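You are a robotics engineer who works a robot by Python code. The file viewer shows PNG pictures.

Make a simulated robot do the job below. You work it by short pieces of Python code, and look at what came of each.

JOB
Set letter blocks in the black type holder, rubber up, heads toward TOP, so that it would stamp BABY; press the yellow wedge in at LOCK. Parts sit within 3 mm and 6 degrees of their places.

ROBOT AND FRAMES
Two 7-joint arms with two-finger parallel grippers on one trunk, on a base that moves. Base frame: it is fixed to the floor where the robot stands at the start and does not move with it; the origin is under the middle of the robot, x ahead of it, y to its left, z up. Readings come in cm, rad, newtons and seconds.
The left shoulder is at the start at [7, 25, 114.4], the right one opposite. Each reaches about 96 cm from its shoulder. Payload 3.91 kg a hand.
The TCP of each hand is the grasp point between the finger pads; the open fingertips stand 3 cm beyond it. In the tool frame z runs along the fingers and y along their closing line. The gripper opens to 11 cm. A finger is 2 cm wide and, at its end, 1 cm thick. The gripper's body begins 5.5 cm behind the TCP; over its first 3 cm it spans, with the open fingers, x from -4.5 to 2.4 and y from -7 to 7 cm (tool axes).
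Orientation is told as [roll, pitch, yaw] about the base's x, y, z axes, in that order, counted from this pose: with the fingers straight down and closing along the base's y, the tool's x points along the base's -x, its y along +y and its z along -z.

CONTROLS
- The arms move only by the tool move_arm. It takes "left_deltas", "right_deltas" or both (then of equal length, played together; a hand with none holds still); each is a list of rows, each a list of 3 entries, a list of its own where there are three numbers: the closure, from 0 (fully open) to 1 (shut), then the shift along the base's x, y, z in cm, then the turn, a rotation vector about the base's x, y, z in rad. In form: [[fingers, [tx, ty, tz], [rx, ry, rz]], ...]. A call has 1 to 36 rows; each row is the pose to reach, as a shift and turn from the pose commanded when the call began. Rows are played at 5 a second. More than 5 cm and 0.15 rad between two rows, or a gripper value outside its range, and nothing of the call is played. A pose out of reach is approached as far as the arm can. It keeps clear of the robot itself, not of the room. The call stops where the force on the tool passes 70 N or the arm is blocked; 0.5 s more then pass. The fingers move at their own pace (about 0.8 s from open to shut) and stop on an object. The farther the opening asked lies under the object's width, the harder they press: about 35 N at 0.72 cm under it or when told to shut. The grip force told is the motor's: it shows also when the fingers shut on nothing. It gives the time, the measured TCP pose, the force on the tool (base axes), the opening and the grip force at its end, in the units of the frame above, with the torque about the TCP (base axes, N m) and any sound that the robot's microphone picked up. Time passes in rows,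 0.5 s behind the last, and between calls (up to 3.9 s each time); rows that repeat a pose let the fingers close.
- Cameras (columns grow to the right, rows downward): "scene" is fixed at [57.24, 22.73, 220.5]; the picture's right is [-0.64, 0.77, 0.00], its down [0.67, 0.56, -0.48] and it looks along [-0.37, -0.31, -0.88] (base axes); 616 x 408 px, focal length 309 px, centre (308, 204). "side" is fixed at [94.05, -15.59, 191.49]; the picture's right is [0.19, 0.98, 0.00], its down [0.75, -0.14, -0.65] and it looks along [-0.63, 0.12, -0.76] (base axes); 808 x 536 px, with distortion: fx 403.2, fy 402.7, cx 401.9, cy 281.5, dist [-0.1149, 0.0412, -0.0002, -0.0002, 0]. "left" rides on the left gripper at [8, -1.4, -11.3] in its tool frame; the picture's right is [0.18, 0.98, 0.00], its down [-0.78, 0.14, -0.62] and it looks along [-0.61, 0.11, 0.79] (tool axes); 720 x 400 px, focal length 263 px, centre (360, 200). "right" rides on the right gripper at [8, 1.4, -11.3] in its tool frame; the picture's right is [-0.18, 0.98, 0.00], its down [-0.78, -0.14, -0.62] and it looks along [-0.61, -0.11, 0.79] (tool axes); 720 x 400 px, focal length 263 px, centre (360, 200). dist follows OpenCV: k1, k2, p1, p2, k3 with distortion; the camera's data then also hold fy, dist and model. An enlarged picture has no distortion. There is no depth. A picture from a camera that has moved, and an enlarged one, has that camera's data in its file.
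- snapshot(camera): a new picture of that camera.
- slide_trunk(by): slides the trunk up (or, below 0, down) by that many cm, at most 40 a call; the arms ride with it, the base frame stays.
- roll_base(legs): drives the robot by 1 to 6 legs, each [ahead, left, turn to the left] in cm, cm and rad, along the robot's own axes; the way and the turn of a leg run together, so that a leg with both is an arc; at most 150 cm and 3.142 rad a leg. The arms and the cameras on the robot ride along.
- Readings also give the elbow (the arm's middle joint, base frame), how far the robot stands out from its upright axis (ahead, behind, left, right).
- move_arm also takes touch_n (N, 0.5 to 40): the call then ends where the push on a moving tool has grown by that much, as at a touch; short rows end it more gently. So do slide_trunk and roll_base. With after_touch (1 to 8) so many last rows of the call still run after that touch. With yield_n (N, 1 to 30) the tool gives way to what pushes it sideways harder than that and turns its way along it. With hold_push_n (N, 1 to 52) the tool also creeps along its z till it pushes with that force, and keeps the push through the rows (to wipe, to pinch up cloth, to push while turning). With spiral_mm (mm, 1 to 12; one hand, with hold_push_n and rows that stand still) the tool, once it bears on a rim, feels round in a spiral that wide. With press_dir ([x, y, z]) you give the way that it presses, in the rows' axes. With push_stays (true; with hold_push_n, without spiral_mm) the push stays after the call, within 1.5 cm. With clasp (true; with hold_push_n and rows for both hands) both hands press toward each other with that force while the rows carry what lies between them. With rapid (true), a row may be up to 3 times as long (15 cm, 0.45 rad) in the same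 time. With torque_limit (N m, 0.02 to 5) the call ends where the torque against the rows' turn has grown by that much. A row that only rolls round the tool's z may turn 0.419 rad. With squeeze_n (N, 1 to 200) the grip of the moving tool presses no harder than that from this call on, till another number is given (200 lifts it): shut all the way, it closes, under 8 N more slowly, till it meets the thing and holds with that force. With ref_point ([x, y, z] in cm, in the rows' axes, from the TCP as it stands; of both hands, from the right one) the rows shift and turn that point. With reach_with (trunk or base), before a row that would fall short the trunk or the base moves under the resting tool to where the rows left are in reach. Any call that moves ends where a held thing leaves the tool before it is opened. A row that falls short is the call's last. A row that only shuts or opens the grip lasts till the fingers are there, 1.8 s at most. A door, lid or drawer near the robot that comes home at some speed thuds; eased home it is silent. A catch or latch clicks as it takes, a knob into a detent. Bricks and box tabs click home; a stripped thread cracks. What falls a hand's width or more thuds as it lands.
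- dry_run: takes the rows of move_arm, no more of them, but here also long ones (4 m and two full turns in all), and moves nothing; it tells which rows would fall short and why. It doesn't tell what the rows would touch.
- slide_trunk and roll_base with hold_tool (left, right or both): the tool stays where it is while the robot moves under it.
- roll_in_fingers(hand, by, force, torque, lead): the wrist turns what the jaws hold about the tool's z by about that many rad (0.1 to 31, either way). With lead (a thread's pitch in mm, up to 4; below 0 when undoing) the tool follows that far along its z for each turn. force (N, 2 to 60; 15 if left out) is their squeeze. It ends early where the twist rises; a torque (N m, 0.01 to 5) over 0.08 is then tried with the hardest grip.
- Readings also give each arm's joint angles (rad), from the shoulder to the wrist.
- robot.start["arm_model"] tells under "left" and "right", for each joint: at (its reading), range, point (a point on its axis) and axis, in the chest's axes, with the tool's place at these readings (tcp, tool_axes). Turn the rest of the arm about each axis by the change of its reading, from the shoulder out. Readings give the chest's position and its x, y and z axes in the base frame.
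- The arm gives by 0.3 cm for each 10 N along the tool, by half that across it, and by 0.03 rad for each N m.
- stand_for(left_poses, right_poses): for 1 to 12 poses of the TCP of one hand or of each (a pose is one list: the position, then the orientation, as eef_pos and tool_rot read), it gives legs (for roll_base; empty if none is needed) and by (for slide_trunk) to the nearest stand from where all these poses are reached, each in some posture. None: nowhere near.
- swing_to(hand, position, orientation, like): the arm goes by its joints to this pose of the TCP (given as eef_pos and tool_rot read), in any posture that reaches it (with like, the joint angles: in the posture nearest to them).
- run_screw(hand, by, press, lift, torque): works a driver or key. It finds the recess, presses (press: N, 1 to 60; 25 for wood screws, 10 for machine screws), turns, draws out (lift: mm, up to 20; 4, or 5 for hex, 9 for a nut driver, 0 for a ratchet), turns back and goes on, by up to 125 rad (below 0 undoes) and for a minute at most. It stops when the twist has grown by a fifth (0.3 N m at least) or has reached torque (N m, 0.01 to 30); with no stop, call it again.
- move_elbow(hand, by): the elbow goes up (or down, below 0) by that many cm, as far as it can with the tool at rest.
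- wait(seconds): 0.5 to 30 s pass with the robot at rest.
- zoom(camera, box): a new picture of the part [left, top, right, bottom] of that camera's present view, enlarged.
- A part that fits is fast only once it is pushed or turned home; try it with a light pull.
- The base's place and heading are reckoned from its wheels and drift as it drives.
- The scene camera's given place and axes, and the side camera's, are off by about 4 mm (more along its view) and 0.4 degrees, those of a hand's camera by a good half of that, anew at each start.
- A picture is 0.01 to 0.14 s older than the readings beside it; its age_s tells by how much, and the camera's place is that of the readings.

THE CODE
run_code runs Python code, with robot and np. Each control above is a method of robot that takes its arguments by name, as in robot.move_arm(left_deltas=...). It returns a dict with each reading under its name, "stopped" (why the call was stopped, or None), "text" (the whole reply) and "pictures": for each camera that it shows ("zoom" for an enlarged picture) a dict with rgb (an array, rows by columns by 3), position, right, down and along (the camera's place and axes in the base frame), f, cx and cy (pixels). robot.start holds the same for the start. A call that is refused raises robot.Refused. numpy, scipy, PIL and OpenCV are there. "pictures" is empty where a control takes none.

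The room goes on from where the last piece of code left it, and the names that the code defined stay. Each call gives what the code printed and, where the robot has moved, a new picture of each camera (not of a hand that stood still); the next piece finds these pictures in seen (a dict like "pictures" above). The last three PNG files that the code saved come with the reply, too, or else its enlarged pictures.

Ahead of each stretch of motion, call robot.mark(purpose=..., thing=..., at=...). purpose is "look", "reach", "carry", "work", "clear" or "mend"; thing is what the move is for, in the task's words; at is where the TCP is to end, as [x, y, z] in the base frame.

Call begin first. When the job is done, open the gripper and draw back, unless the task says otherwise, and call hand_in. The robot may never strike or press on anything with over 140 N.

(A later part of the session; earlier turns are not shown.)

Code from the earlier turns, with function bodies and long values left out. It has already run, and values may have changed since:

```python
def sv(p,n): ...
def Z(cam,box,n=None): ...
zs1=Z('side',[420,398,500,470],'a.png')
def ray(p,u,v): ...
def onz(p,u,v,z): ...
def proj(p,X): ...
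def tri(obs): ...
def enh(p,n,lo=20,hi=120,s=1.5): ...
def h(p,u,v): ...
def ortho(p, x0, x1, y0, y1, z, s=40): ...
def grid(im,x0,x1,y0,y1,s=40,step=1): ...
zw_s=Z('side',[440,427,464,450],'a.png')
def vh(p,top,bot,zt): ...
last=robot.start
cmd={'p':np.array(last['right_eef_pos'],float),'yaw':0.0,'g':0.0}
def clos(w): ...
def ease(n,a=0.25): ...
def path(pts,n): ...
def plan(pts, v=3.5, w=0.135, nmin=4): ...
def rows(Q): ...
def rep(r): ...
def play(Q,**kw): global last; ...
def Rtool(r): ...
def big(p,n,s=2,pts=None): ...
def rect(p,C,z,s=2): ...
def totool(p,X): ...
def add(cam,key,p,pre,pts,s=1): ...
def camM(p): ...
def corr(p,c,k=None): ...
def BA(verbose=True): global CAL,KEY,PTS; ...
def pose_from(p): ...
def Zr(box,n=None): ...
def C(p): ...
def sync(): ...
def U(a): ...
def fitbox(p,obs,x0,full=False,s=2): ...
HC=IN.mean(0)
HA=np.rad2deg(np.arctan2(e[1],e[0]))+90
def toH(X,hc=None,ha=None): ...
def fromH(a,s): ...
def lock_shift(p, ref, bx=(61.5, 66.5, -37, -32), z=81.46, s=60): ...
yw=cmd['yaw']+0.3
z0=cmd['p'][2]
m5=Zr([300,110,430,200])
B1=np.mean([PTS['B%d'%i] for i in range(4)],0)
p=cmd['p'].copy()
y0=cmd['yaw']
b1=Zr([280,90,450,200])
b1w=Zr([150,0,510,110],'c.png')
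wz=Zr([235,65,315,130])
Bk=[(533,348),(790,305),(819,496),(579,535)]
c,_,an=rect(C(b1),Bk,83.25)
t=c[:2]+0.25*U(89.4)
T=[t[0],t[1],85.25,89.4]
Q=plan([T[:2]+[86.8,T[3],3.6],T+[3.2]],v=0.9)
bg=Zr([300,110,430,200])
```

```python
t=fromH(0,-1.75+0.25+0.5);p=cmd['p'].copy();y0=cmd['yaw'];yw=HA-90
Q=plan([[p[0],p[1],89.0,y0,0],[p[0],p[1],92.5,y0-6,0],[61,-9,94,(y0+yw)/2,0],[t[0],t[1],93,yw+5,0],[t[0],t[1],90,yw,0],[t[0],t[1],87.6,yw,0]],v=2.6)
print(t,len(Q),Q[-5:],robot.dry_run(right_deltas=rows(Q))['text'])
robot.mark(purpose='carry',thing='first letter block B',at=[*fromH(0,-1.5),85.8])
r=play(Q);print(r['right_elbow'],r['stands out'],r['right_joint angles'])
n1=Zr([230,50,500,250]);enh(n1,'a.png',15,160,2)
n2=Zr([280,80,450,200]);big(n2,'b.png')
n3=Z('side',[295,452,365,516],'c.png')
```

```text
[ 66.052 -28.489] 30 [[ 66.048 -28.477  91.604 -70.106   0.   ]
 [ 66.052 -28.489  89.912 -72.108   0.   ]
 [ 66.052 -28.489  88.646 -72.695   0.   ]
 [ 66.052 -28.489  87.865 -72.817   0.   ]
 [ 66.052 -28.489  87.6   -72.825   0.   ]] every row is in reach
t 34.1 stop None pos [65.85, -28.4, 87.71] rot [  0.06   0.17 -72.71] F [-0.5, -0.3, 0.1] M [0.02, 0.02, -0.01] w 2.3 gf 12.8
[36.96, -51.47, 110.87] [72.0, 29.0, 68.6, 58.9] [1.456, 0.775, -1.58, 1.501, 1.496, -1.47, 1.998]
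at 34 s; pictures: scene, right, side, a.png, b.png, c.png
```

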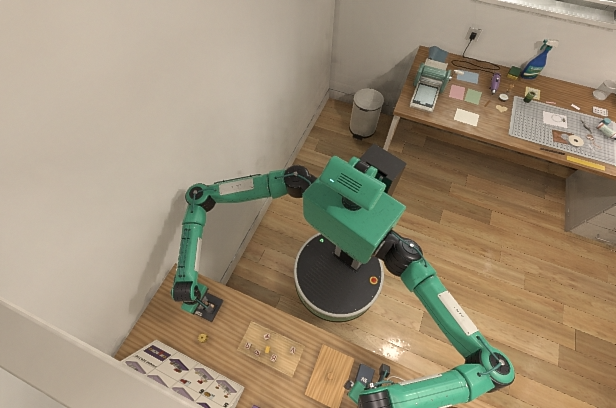

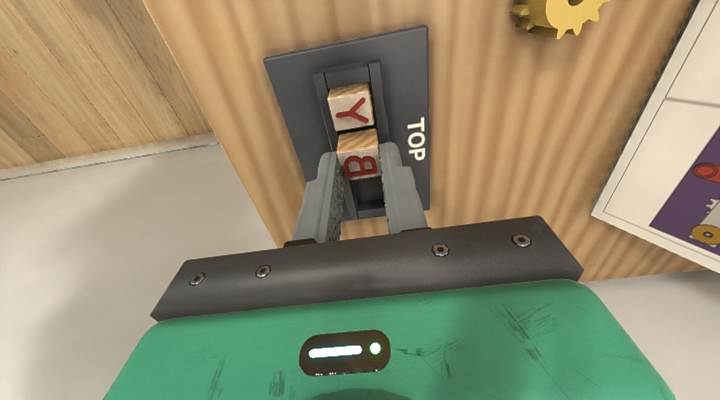

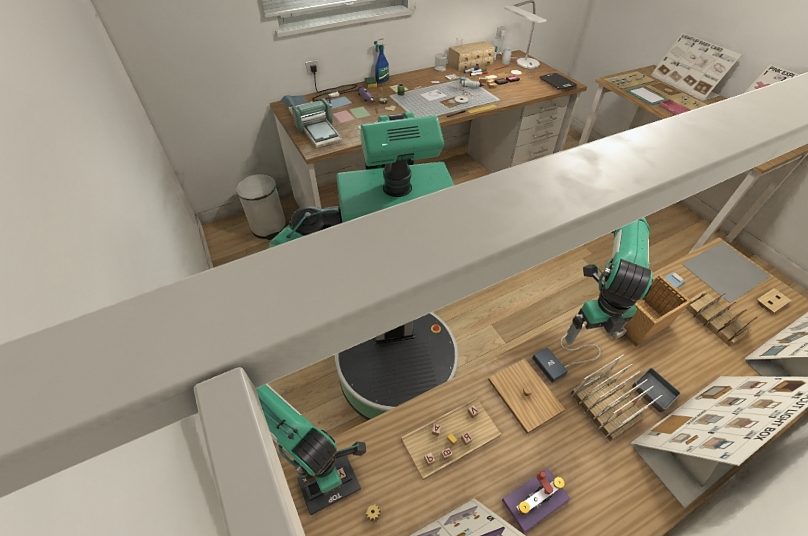

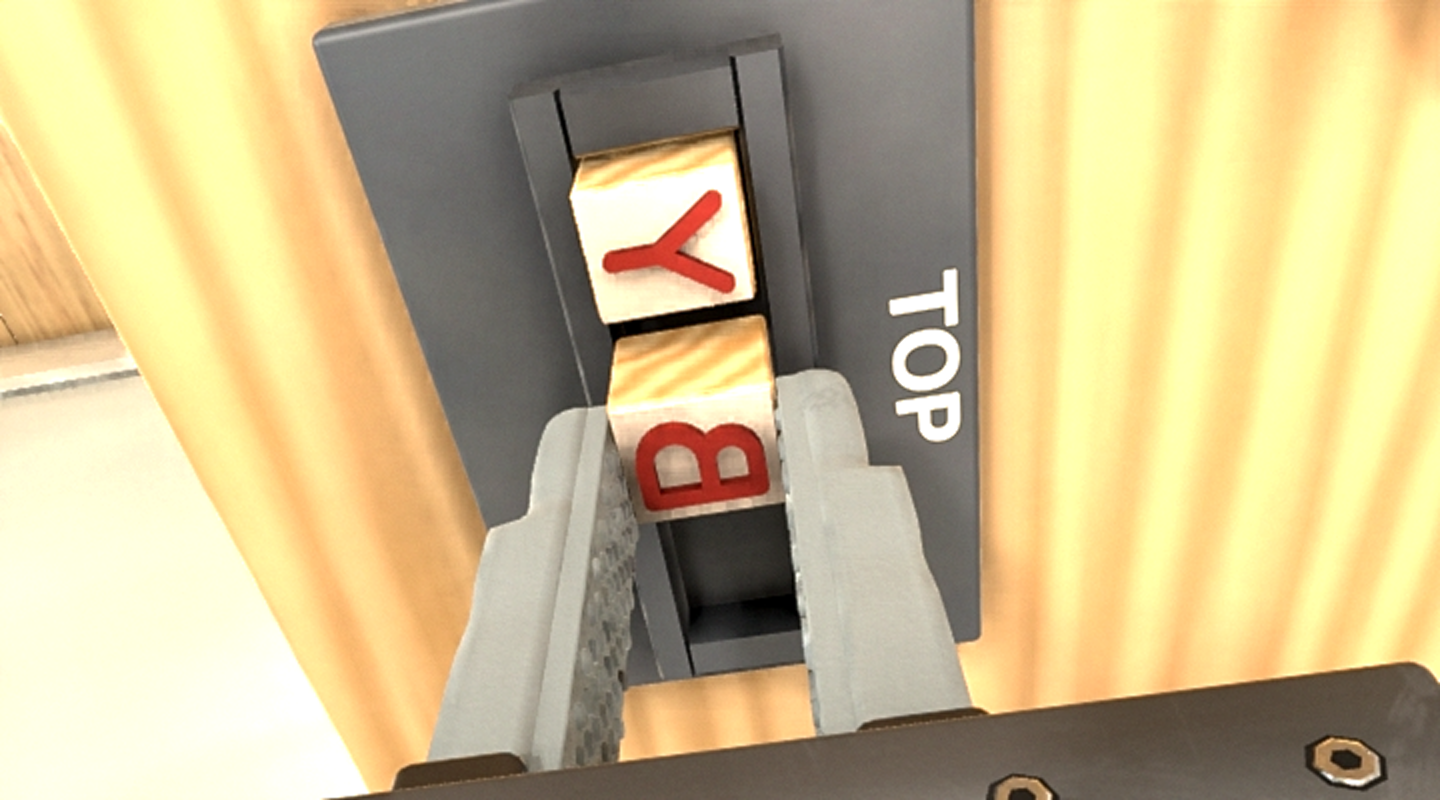

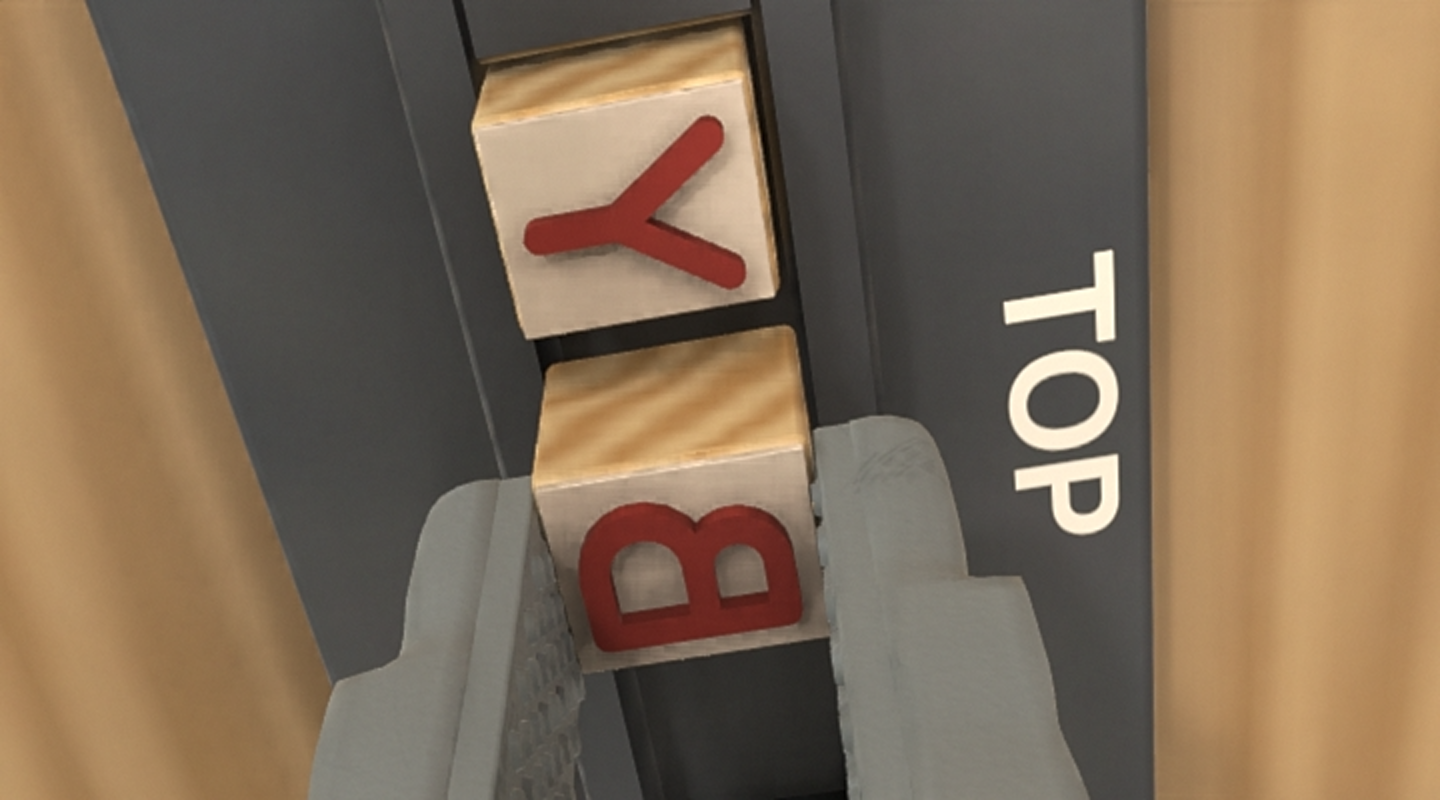

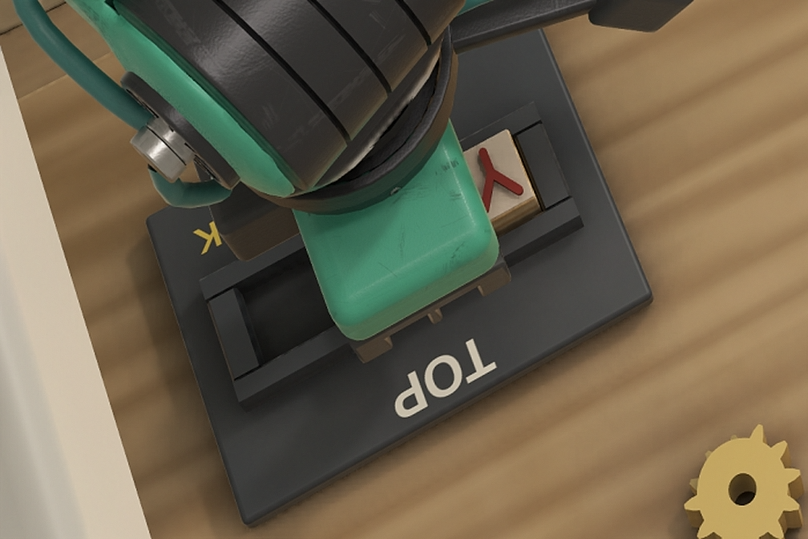

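```python
FC=[(-1.15,0.95,0),(1.15,0.95,0),(1.15,-0.95,0),(-1.15,-0.95,0)]  # foot-left, head-left, head-right, foot-right
def face(p,uv,z=84,yaw=17,s=2):
    x,e=fitbox(C(p),list(zip(FC,uv)),[*onz(C(p),uv[0][0]/s,uv[0][1]/s,z),yaw],s=s);return x,e
for n,uv in [('Y',[(477,131),(739,78),(774,296),(528,340)]),('B',[(537,492),(803,446),(832,637),(583,674)])]:
    x,e=face(n2,uv);print(n,toH(x),x[3],e)
for n,p,uv,z in [('left inner N',n2,(479,59),0),('left inner F',n2,(749,9),0),('near edge',n2,(537,350),0),('far edge',n2,(805,340),0),('near edge',n2,(630,745),0),('right inner N',n1,(690,644),0),('NL outer',n1,(508,99),0)]:
    print(n,toH(onz(C(p),uv[0]/2,uv[1]/2,HC[2]+z)))
print('B bottom',[toH(onz(C(n2),u/2,v/2,x[2]-2.4)) for u,v in [(546,366),(794,323)]])
print('tcp',toH(n2['tcp']))
zwall=Zr([0,120,240,200],'a.png')
```

```text
Y [-0.105 -3.703  1.266] 17.834023478966365 0.586452437678698
B [-0.014 -1.238  3.206] 17.477305143984104 0.3362507675976
left inner N [-1.283 -4.899  0.   ]
left inner F [ 1.184 -4.896  0.   ]
near edge [-1.388 -2.096  0.   ]
far edge [ 1.269 -1.735  0.   ]
near edge [-1.407  2.868  0.   ]
right inner N [-1.296  4.889  0.   ]
NL outer [-2.061 -5.833  0.   ]
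B bottom [array([-1.21 , -2.257,  0.806]), array([ 1.188, -2.272,  0.806])]
tcp [ 0.069 -1.044  5.252]
at 34 s; pictures: a.png
```

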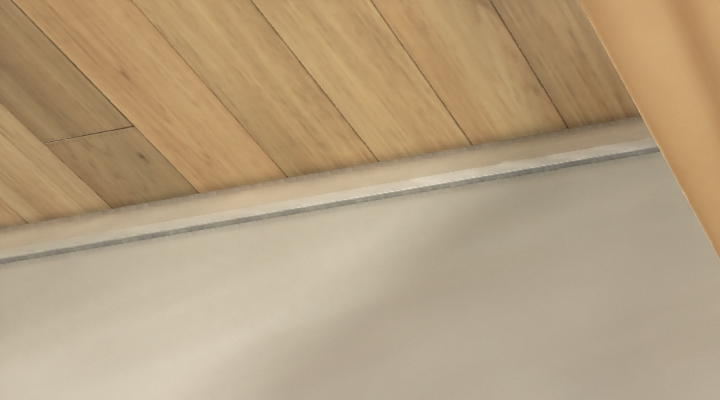

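```python
nn=U(HA+90);print('wall foot',[onz(C(zwall),u,v,0)[:2]@nn for u,v in [(20,224),(300,175),(600,122)]],'elbow',np.array(last['right_elbow'][:2])@nn)
def insert(da,ds,dz,dyaw=0,touch=7):
    sync();p=cmd['p'].copy();yw=cmd['yaw']+dyaw
    Q=[[*(p[:2]+da*U(HA)+ds*f*U(HA-90)),p[2]-d,yw,0] for f,d in [(.28,.15*dz),(.46,.38*dz),(.65,.62*dz),(.89,.8*dz),(1,.93*dz),(1,dz+.04),(1,dz+.14)]]
    return play(Q,touch_n=touch)
r=insert(-0.045,-0.54,1.94,-0.2)
n4=Zr([280,80,450,200]);big(n4,'a.png');print(toH(n4['tcp']))
```

```text
wall foot [np.float64(-70.76988700422345), np.float64(-70.86758737454788), np.float64(-70.89906187993317)] elbow -60.08882809555307
sync [ 66.104 -28.427  87.77 ] [  0.073   0.204 -72.483] was [ 66.052 -28.489  87.6  ] -72.8248530282627
t 35.7 stop None pos [65.79, -27.89, 85.9] rot [  0.17   0.11 -73.11] F [0.0, 0.5, 6.2] M [-0.01, 0.07, 0.0] w 2.3 gf 12.6
[-0.03  -1.527  3.359]
at 36 s; pictures: scene, right, side, a.png
```

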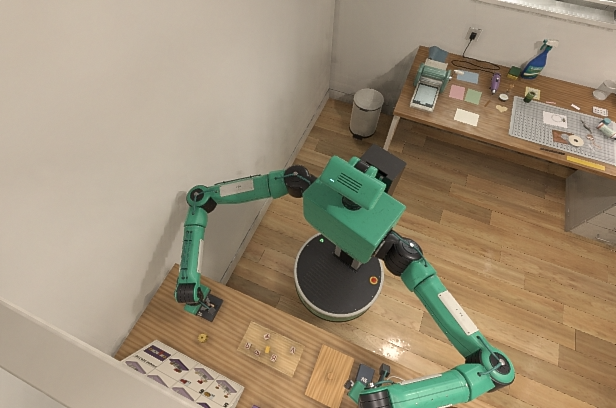

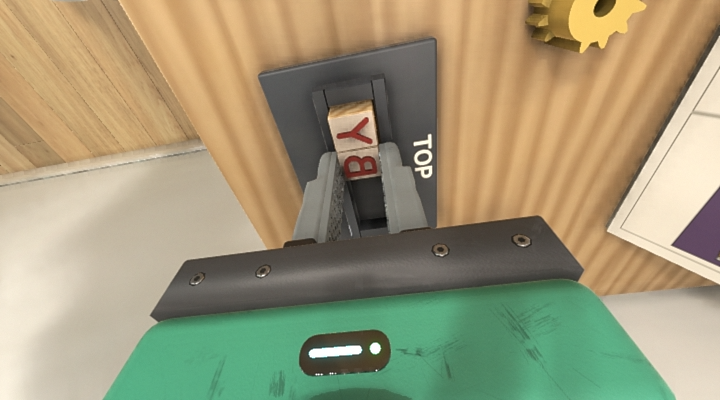

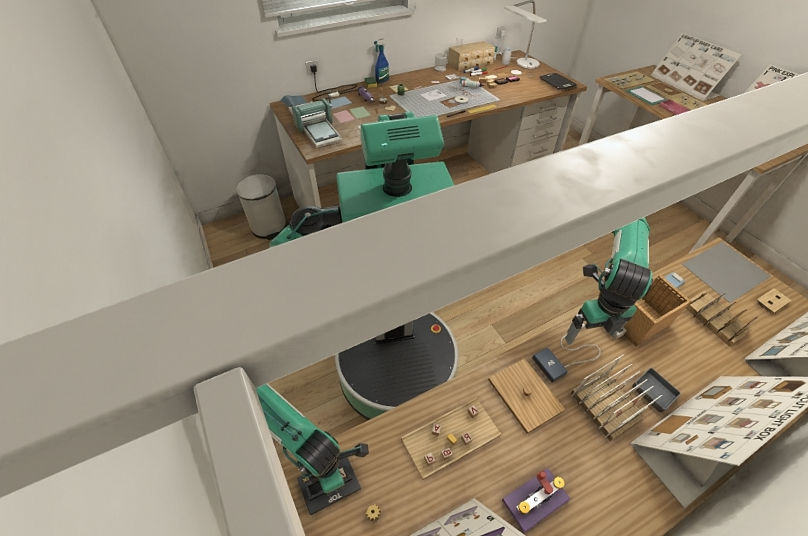

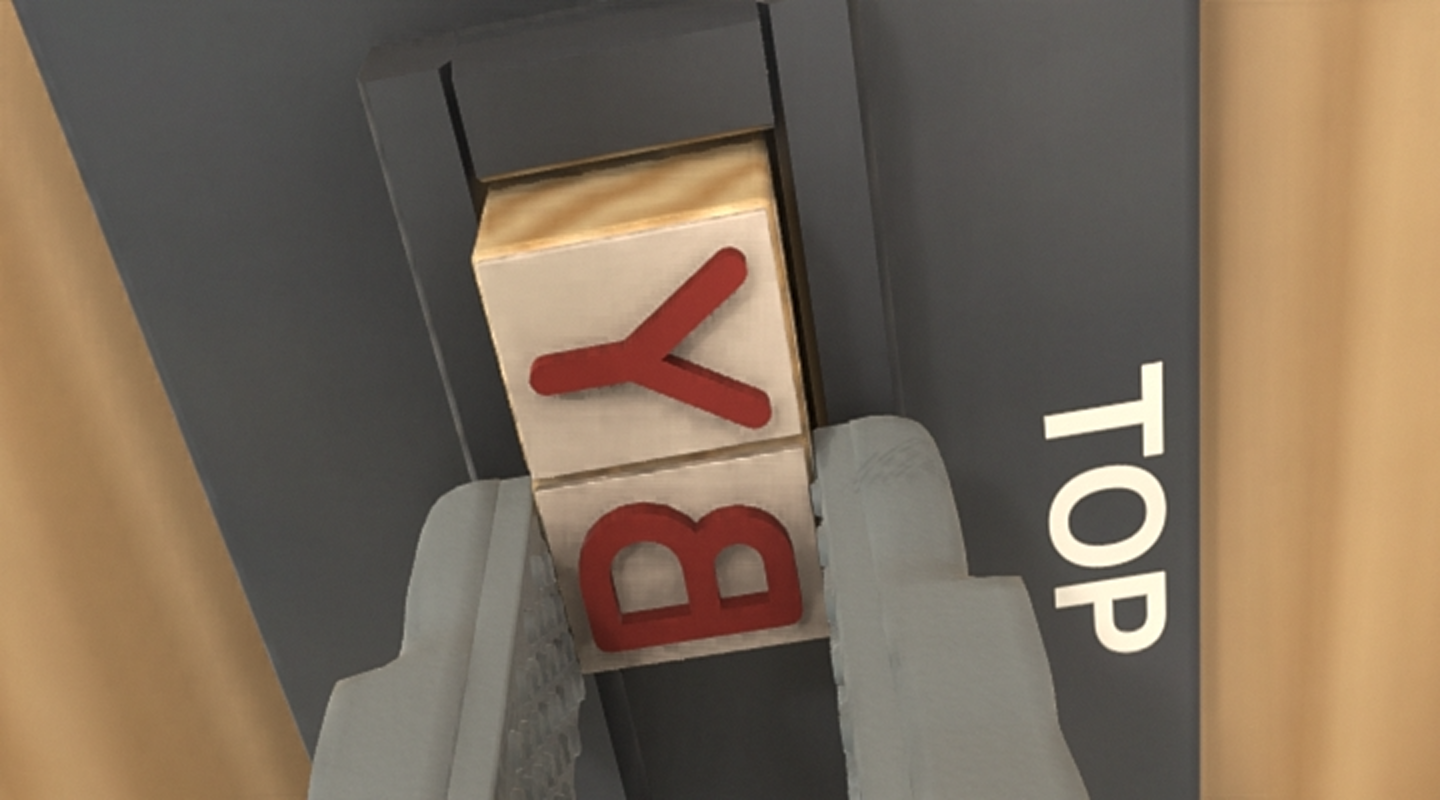

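```python
for n,uv in [('Y',[(477,264),(766,209),(801,434),(534,480)]),('B',[(537,492),(803,446),(832,637),(583,674)])]:
    x,e=face(n4,uv);print(n,toH(x),x[3],e)
print('left inner',[toH(onz(C(n4),u/2,v/2,HC[2])) for u,v in [(479,179),(772,127)]])
Ac,_,an=rect(corr(zw_s,CAL['side']),[(150,43),(246,73),(217,192),(116,158)],83.27,1);print(Ac,an)
ya=60.5
def leave_and_reach(thing0,thing,t,yw,w=3.6):
    p=cmd['p'].copy();y0=cmd['yaw']
    robot.mark(purpose='clear',thing=thing0,at=[p[0],p[1],89])
    play([[p[0],p[1],p[2]+0.12,y0,w],[p[0],p[1],p[2]+0.3,y0,w]])
    sg=np.sign(yw-y0)*min(3,abs(yw-y0)/8)
    Q=plan([[p[0],p[1],89.5,y0,w],[p[0],p[1],92.5,y0+sg,w],[(p[0]+t[0])/2,(p[1]+t[1])/2,94,(y0+yw)/2,w],[t[0],t[1],92,yw-sg,w],[t[0],t[1],87.6,yw,w]],v=3.2)
    d=robot.dry_run(right_deltas=rows(Q))['text'];print(len(Q),d);assert 'every row' in d
    robot.mark(purpose='reach',thing=thing,at=[t[0],t[1],85.3])
    return play(Q)
r=leave_and_reach('first letter block B','letter block A',Ac[:2]-0.2*U(ya),ya)
a1=Zr([280,90,450,200]);big(a1,'a.png')
s2=Z('side',[295,452,365,516],'b.png')
```

```text
Y [-0.106 -3.745  1.314] 17.409120949191525 0.36523517737327554
B [-0.11  -1.721  1.315] 17.021625640122597 0.34270725570017574
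left inner [array([-1.296, -4.926,  0.   ]), array([ 1.172, -4.903,  0.   ])]
[57.95  1.   83.27] [  61.6  -27.8 -119.5  150.1]
t 36.5 stop None pos [65.76, -27.94, 85.85] rot [  0.06   0.11 -73.11] F [-0.7, 0.5, 0.2] M [-0.01, 0.01, -0.02] w 3.62 gf 0.0
23 every row is in reach
t 41.4 stop None pos [57.64, 0.74, 87.39] rot [ 0.11  0.29 59.93] F [-0.3, -0.8, 0.5] M [0.03, 0.01, 0.0] w 3.62 gf 0.0
at 41 s; pictures: scene, right, side, a.png, b.png
```

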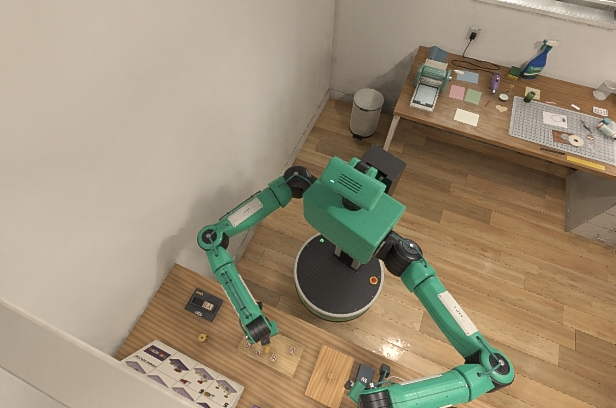

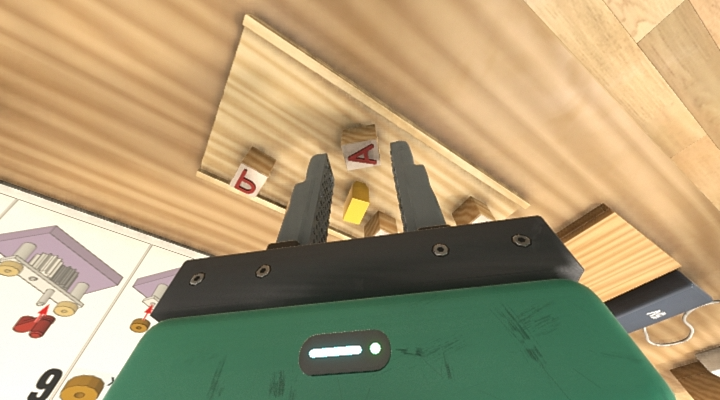

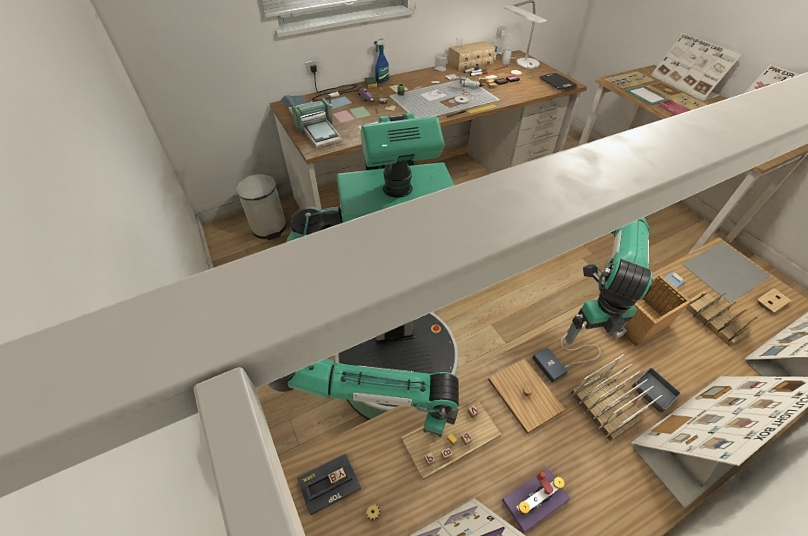

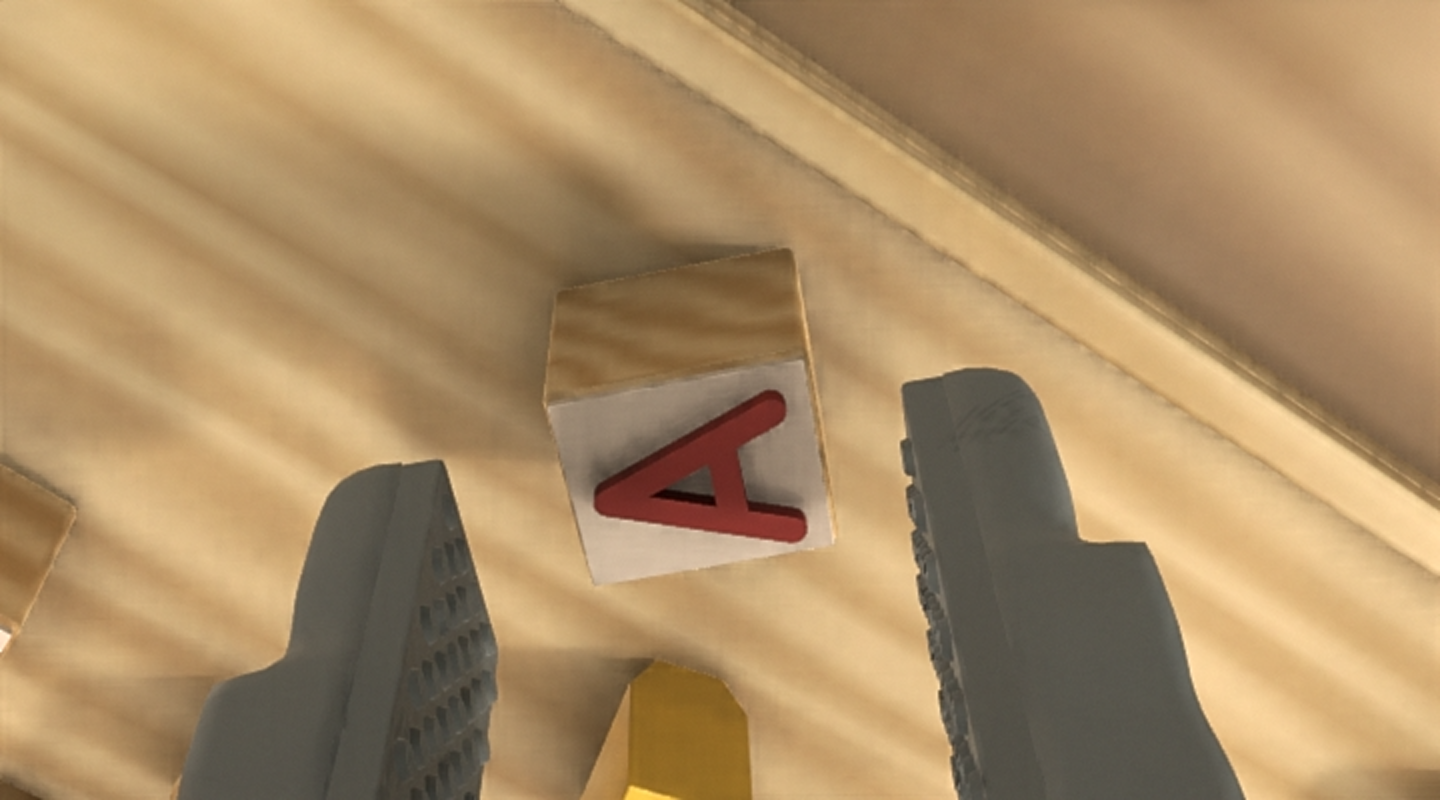

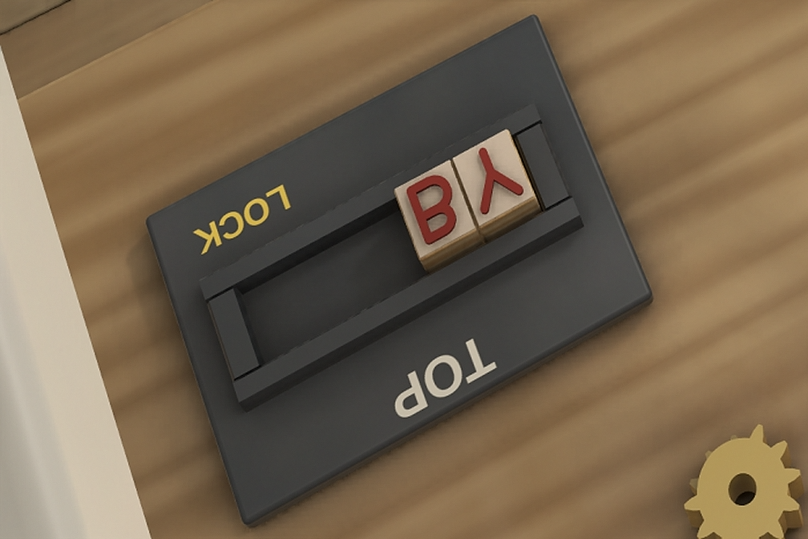

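```python
Ak=[(549,407),(802,360),(832,545),(595,586)]
c,l,an=rect(C(a1),Ak,83.2);print(c,l,an,totool(a1,c))
def grip(c,yw,xoff,thing,w=3.6):
    sync()
    t=c[:2]+xoff*U(yw)+0.08*U(yw+90)
    T=[t[0],t[1],85.25,yw]
    assert np.linalg.norm(t-cmd['p'][:2])<0.6 and abs(yw-cmd['yaw'])<5
    robot.mark(purpose='reach',thing=thing,at=T[:3])
    Q=plan([T[:2]+[86.8,T[3],w],T+[min(w,3.2)]],v=0.9)
    r=play(np.vstack([Q,[T+[0]]]),squeeze_n=14)
    assert 2.15<r['right_width']<2.5
def carry(s,yw,thing,z=87.6):
    t=fromH(0,s);p=cmd['p'].copy();y0=cmd['yaw'];sg=np.sign(yw-y0)*min(5,abs(yw-y0)/12)
    Q=plan([[p[0],p[1],89.0,y0,0],[p[0],p[1],92.5,y0+sg,0],[(p[0]+t[0])/2,(p[1]+t[1])/2,94,(y0+yw)/2,0],[t[0],t[1],93,yw-sg,0],[t[0],t[1],90,yw,0],[t[0],t[1],z,yw,0]],v=2.6)
    d=robot.dry_run(right_deltas=rows(Q))['text'];print(len(Q),d);assert 'every row' in d
    robot.mark(purpose='carry',thing=thing,at=[t[0],t[1],85.8])
    r=play(Q);print(r['right_elbow'],np.array(r['right_elbow'][:2])@nn,r['stands out']);return r
yw=np.mean(an%90);print(yw)
grip(c,yw,-0.22,'letter block A')
r=carry(0.28+0.22+0.5,HA+90,'letter block A')
n1=Zr([230,40,500,240]);enh(n1,'a.png',15,160,2)
n2=Zr([280,80,450,200]);big(n2,'b.png')
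n3=Z('side',[295,452,365,516],'c.png')
```

```text
[57.92  1.   83.2 ] [2.29  1.9   2.283 1.896] [ 151.    60.5  -29.1 -119.3] [-0.434 -0.107  4.288]
60.775000000000006
sync [57.643  0.698 87.492] [ 0.243  0.451 60.032] was [57.852  0.826 87.6  ] 60.5
t 43.5 stop None pos [57.78, 1.0, 85.27] rot [ 0.11  0.34 60.96] F [0.4, -0.1, 0.0] M [-0.01, 0.02, -0.03] w 2.32 gf 12.7
21 every row is in reach
t 48.3 stop None pos [66.61, -30.36, 87.62] rot [  0.11   0.   107.09] F [-0.6, 0.0, 0.0] M [-0.01, 0.01, 0.0] w 2.32 gf 13.4
[36.2, -51.73, 110.86] -60.112810619212 [72.6, 29.0, 68.6, 59.4]
at 48 s; pictures: scene, right, side, a.png, b.png, c.png
```

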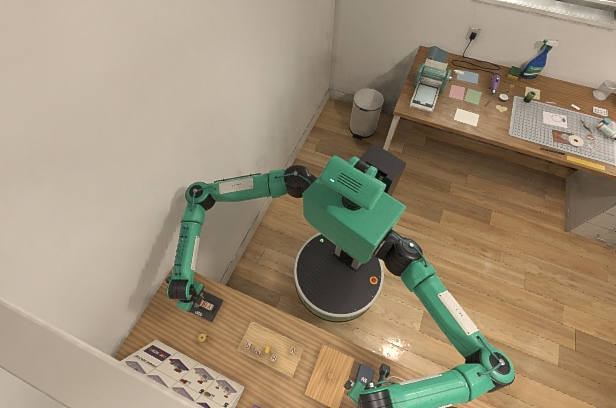

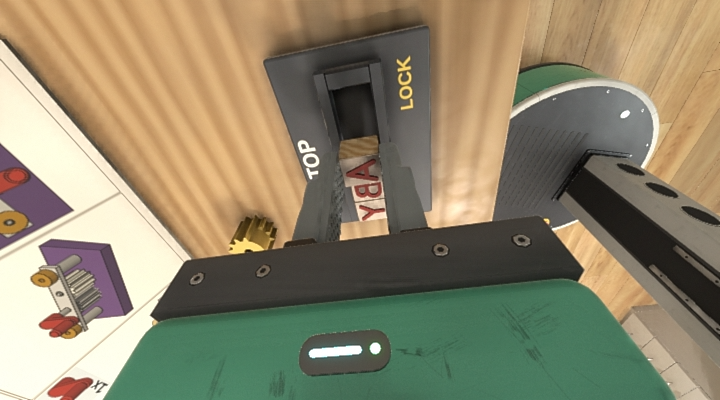

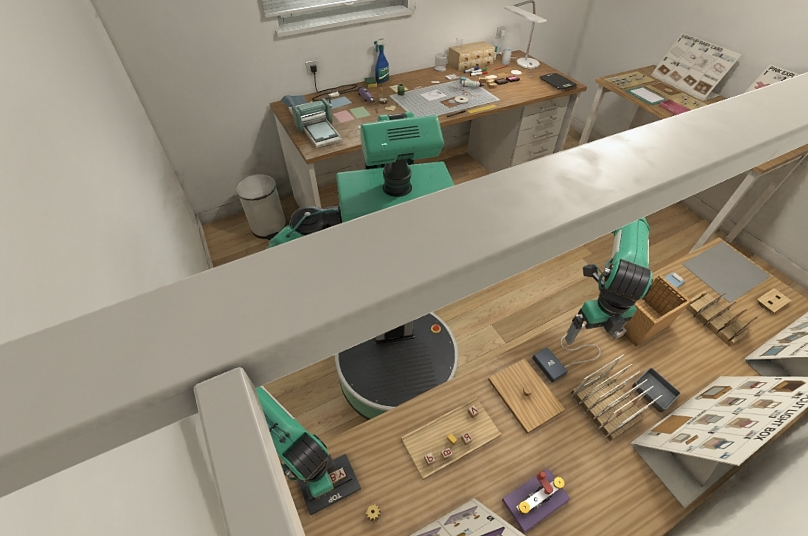

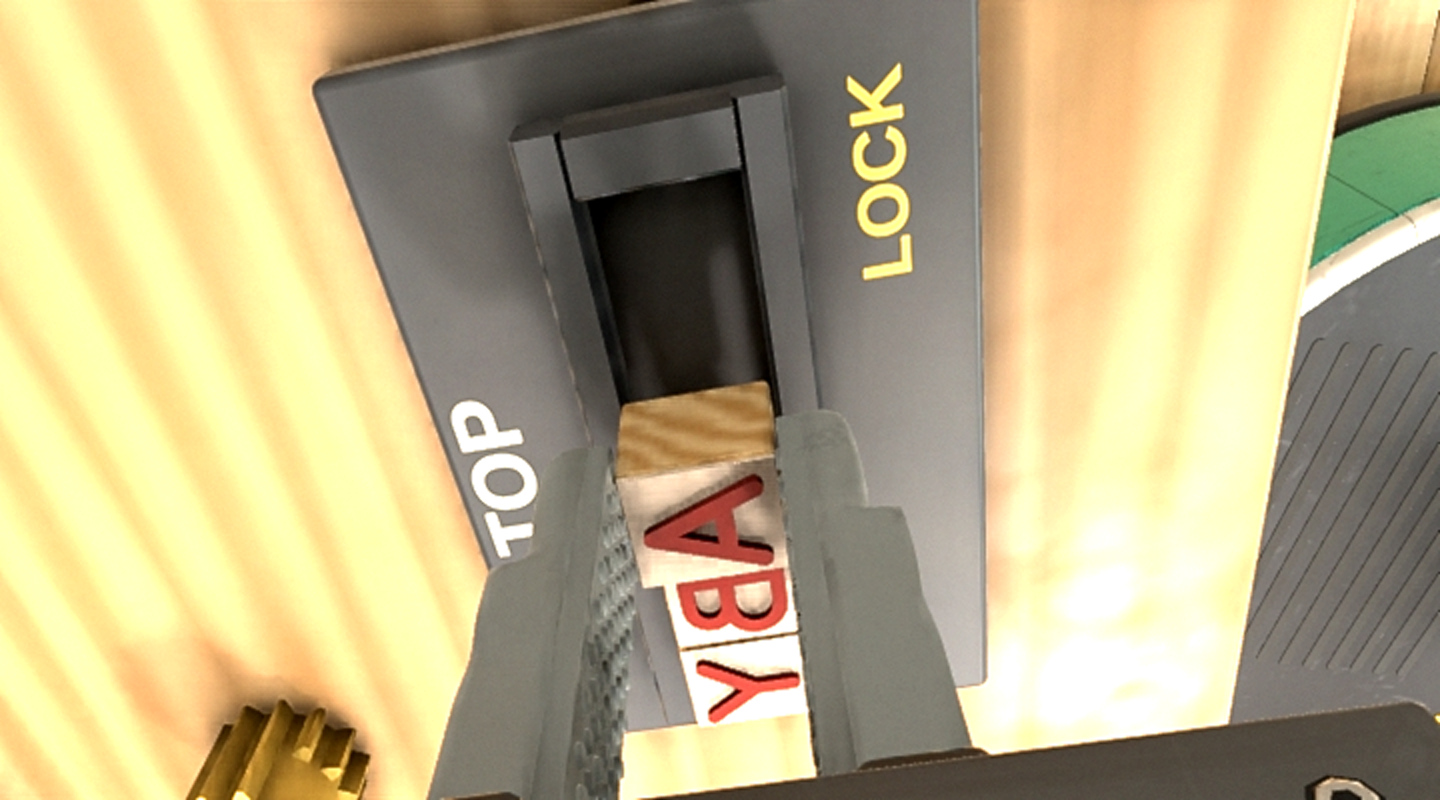

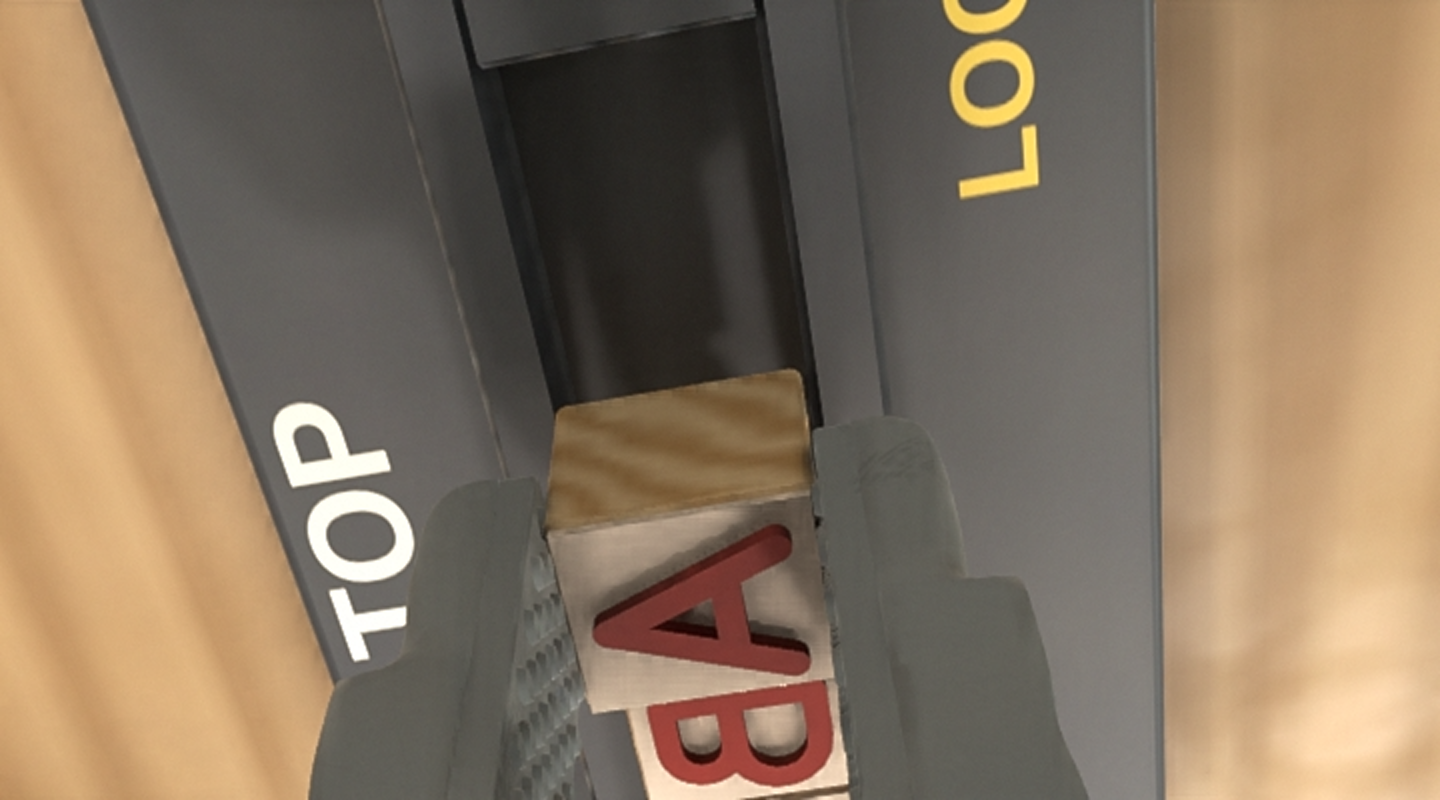

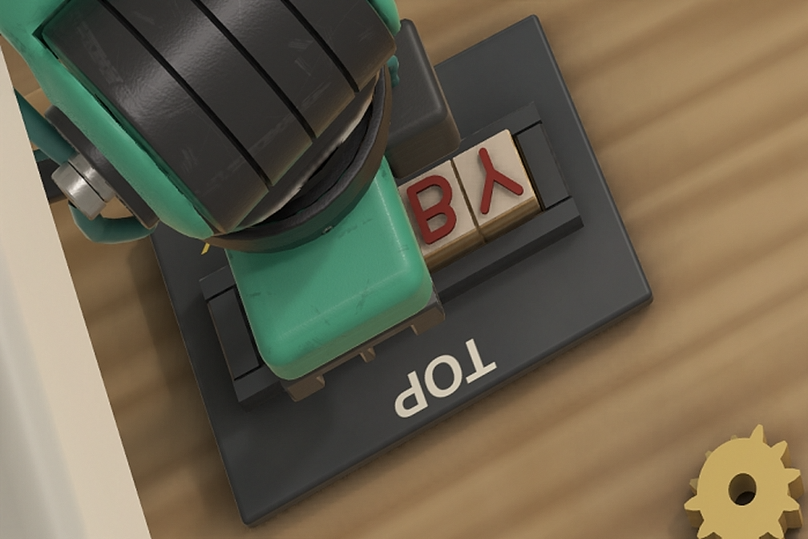

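```python
x,e=face(n2,[(836,679),(593,714),(549,537),(809,493)]);print('A',toH(x),x[3],e)
for n,p,uv,z in [('right inner F',n2,(483,69),0),('right inner N',n2,(754,16),0),('far edge',n2,(548,390),0),('near edge',n2,(813,360),0),('B/Y seam',n1,(740,643),1.27),('Y end',n1,(750,720),1.27),('L',n2,(1039,185),-1.066)]:
    print(n,toH(onz(C(p),uv[0]/2,uv[1]/2,HC[2]+z)))
print('A bottom',[toH(onz(C(n2),u/2,v/2,x[2]-2.4)) for u,v in [(556,409),(800,367)]])
print('tcp',toH(n2['tcp']))
```

```text
A [-0.08   0.795  3.077] 16.864684016553124 0.6304239511494457
right inner F [1.113 4.856 0.   ]
right inner N [-1.355  4.86   0.   ]
far edge [1.243 1.726 0.   ]
near edge [-1.431  1.558  0.   ]
B/Y seam [-0.073 -2.926  1.27 ]
Y end [ 0.034 -4.856  1.27 ]
L [-3.904  2.506 -1.066]
A bottom [array([1.102, 1.818, 0.677]), array([-1.298,  1.818,  0.677])]
tcp [-0.171  1.07   5.141]
at 48 s; pictures: none, as the robot has not moved
```

```python
r=insert(-0.01,-0.56,1.76,0.2)
n4=Zr([265,85,480,235]);big(n4,'a.png');print(toH(n4['tcp']))
n3=Z('side',[295,452,365,516],'c.png')
```

```text
sync [ 66.5   -30.517  87.659] [  0.137  -0.014 107.095] was [ 66.642 -30.4    87.6  ] 107.1751469717373
t 50.1 stop None pos [66.52, -29.83, 85.78] rot [  0.23   0.   107.43] F [-1.3, 0.2, 4.4] M [-0.02, 0.01, -0.01] w 2.32 gf 13.0
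[0.02  0.338 3.26 ]
at 50 s; pictures: scene, right, side, a.png, c.png
```

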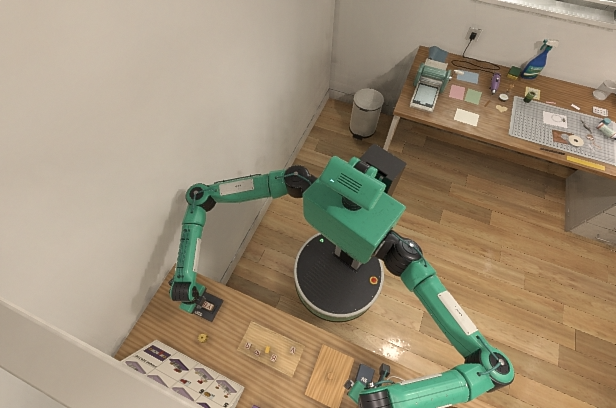

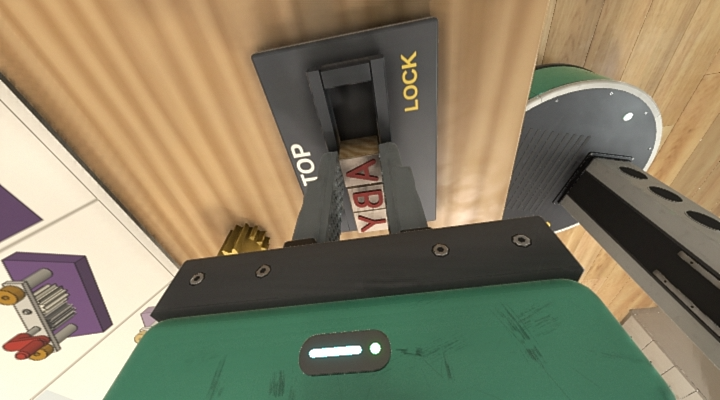

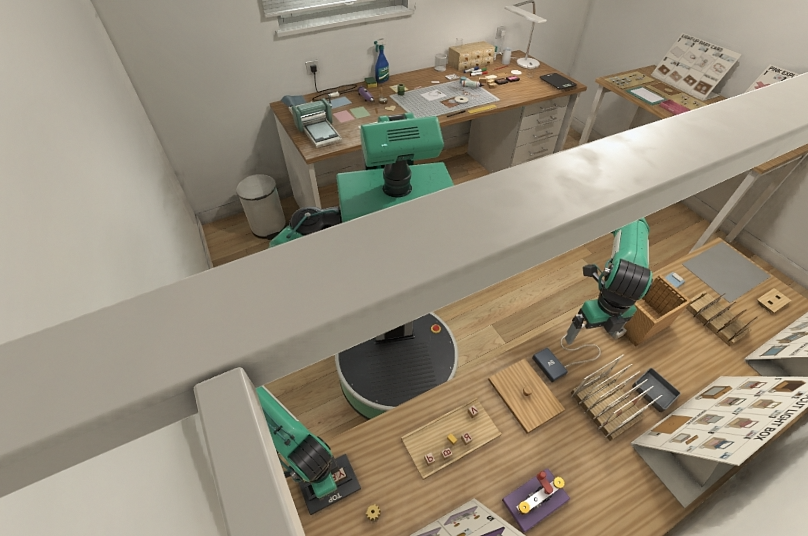

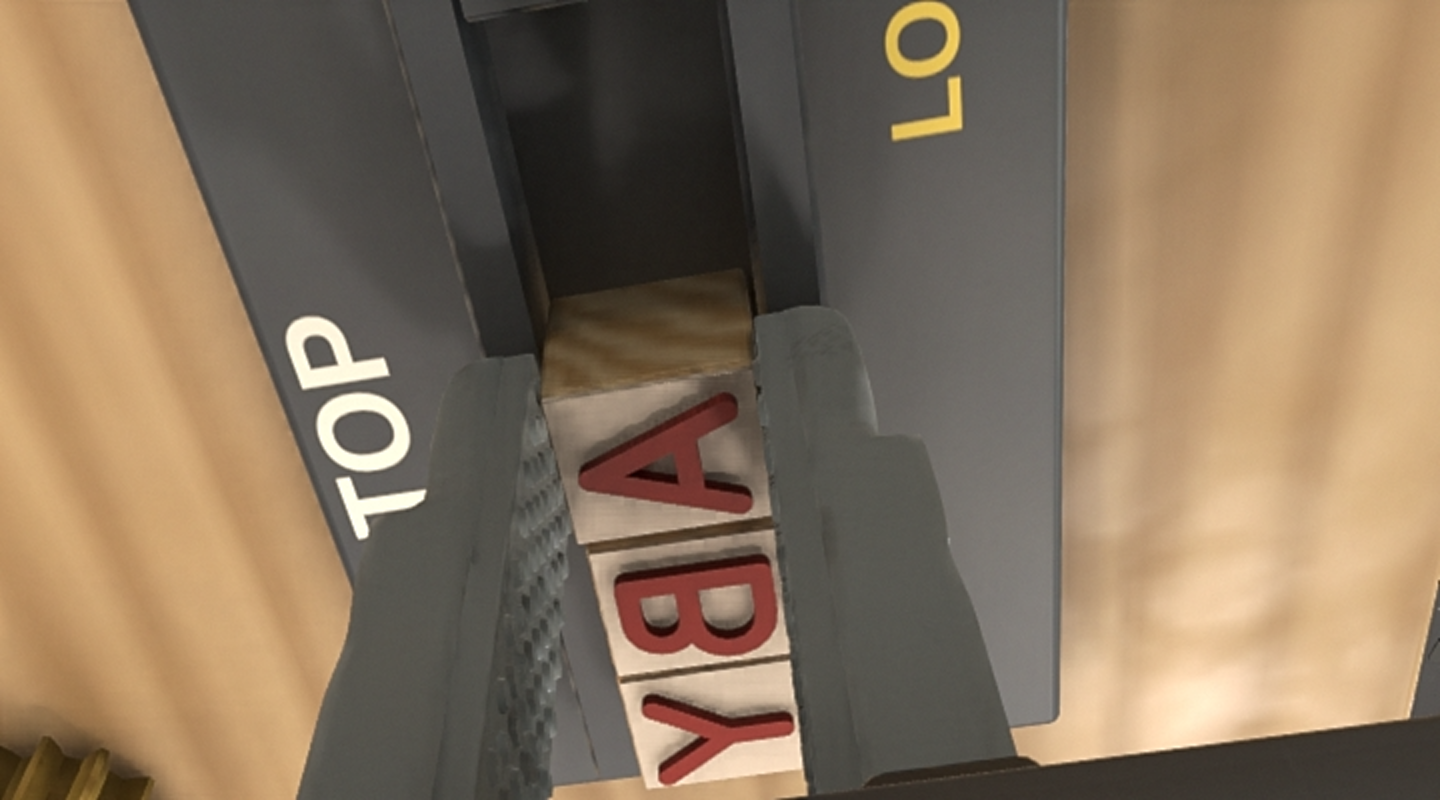

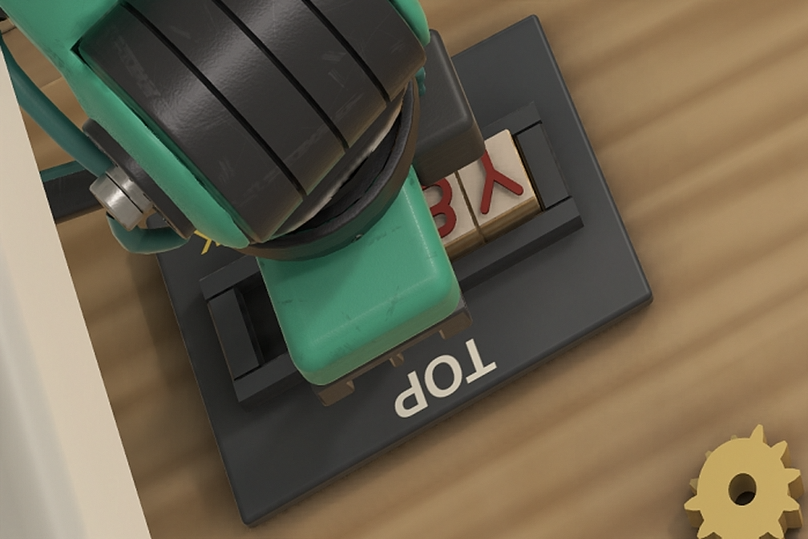

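```python
B2,l,an=rect(C(b1w),[(32,123),(84,89),(143,175),(92,202)],83.25,1);print(B2,l,an)
B2s,l,an=rect(corr(zs1,CAL['side']),[(269,393),(324,365),(347,413),(292,442)],83.27,1);print(B2s,l,an)
yb=13.3
r=leave_and_reach('letter block A','second letter block B',(B2[:2]+B2s[:2])/2+0.25*U(yb),yb,3.5)
a1=Zr([280,90,450,200]);big(a1,'a.png')
s2=Z('side',[295,452,365,516],'b.png')
```

```text
[64.99  2.2  83.25] [1.856 2.26  1.866 2.21 ] [-165.7  101.1   12.8  -79.3]
[64.93  2.1  83.27] [2.326 1.841 2.318 1.86 ] [ 104.6   12.   -74.9 -167.7]
t 50.9 stop None pos [66.48, -29.83, 85.95] rot [  0.23   0.   107.54] F [-0.2, 1.1, -0.5] M [-0.02, 0.02, -0.02] w 3.51 gf 0.0
17 every row is in reach
t 54.7 stop None pos [65.47, 2.53, 87.35] rot [-0.17  0.11 13.24] F [0.1, 0.0, -0.4] M [0.03, -0.01, 0.01] w 3.51 gf 0.1
at 55 s; pictures: scene, right, side, a.png, b.png
```

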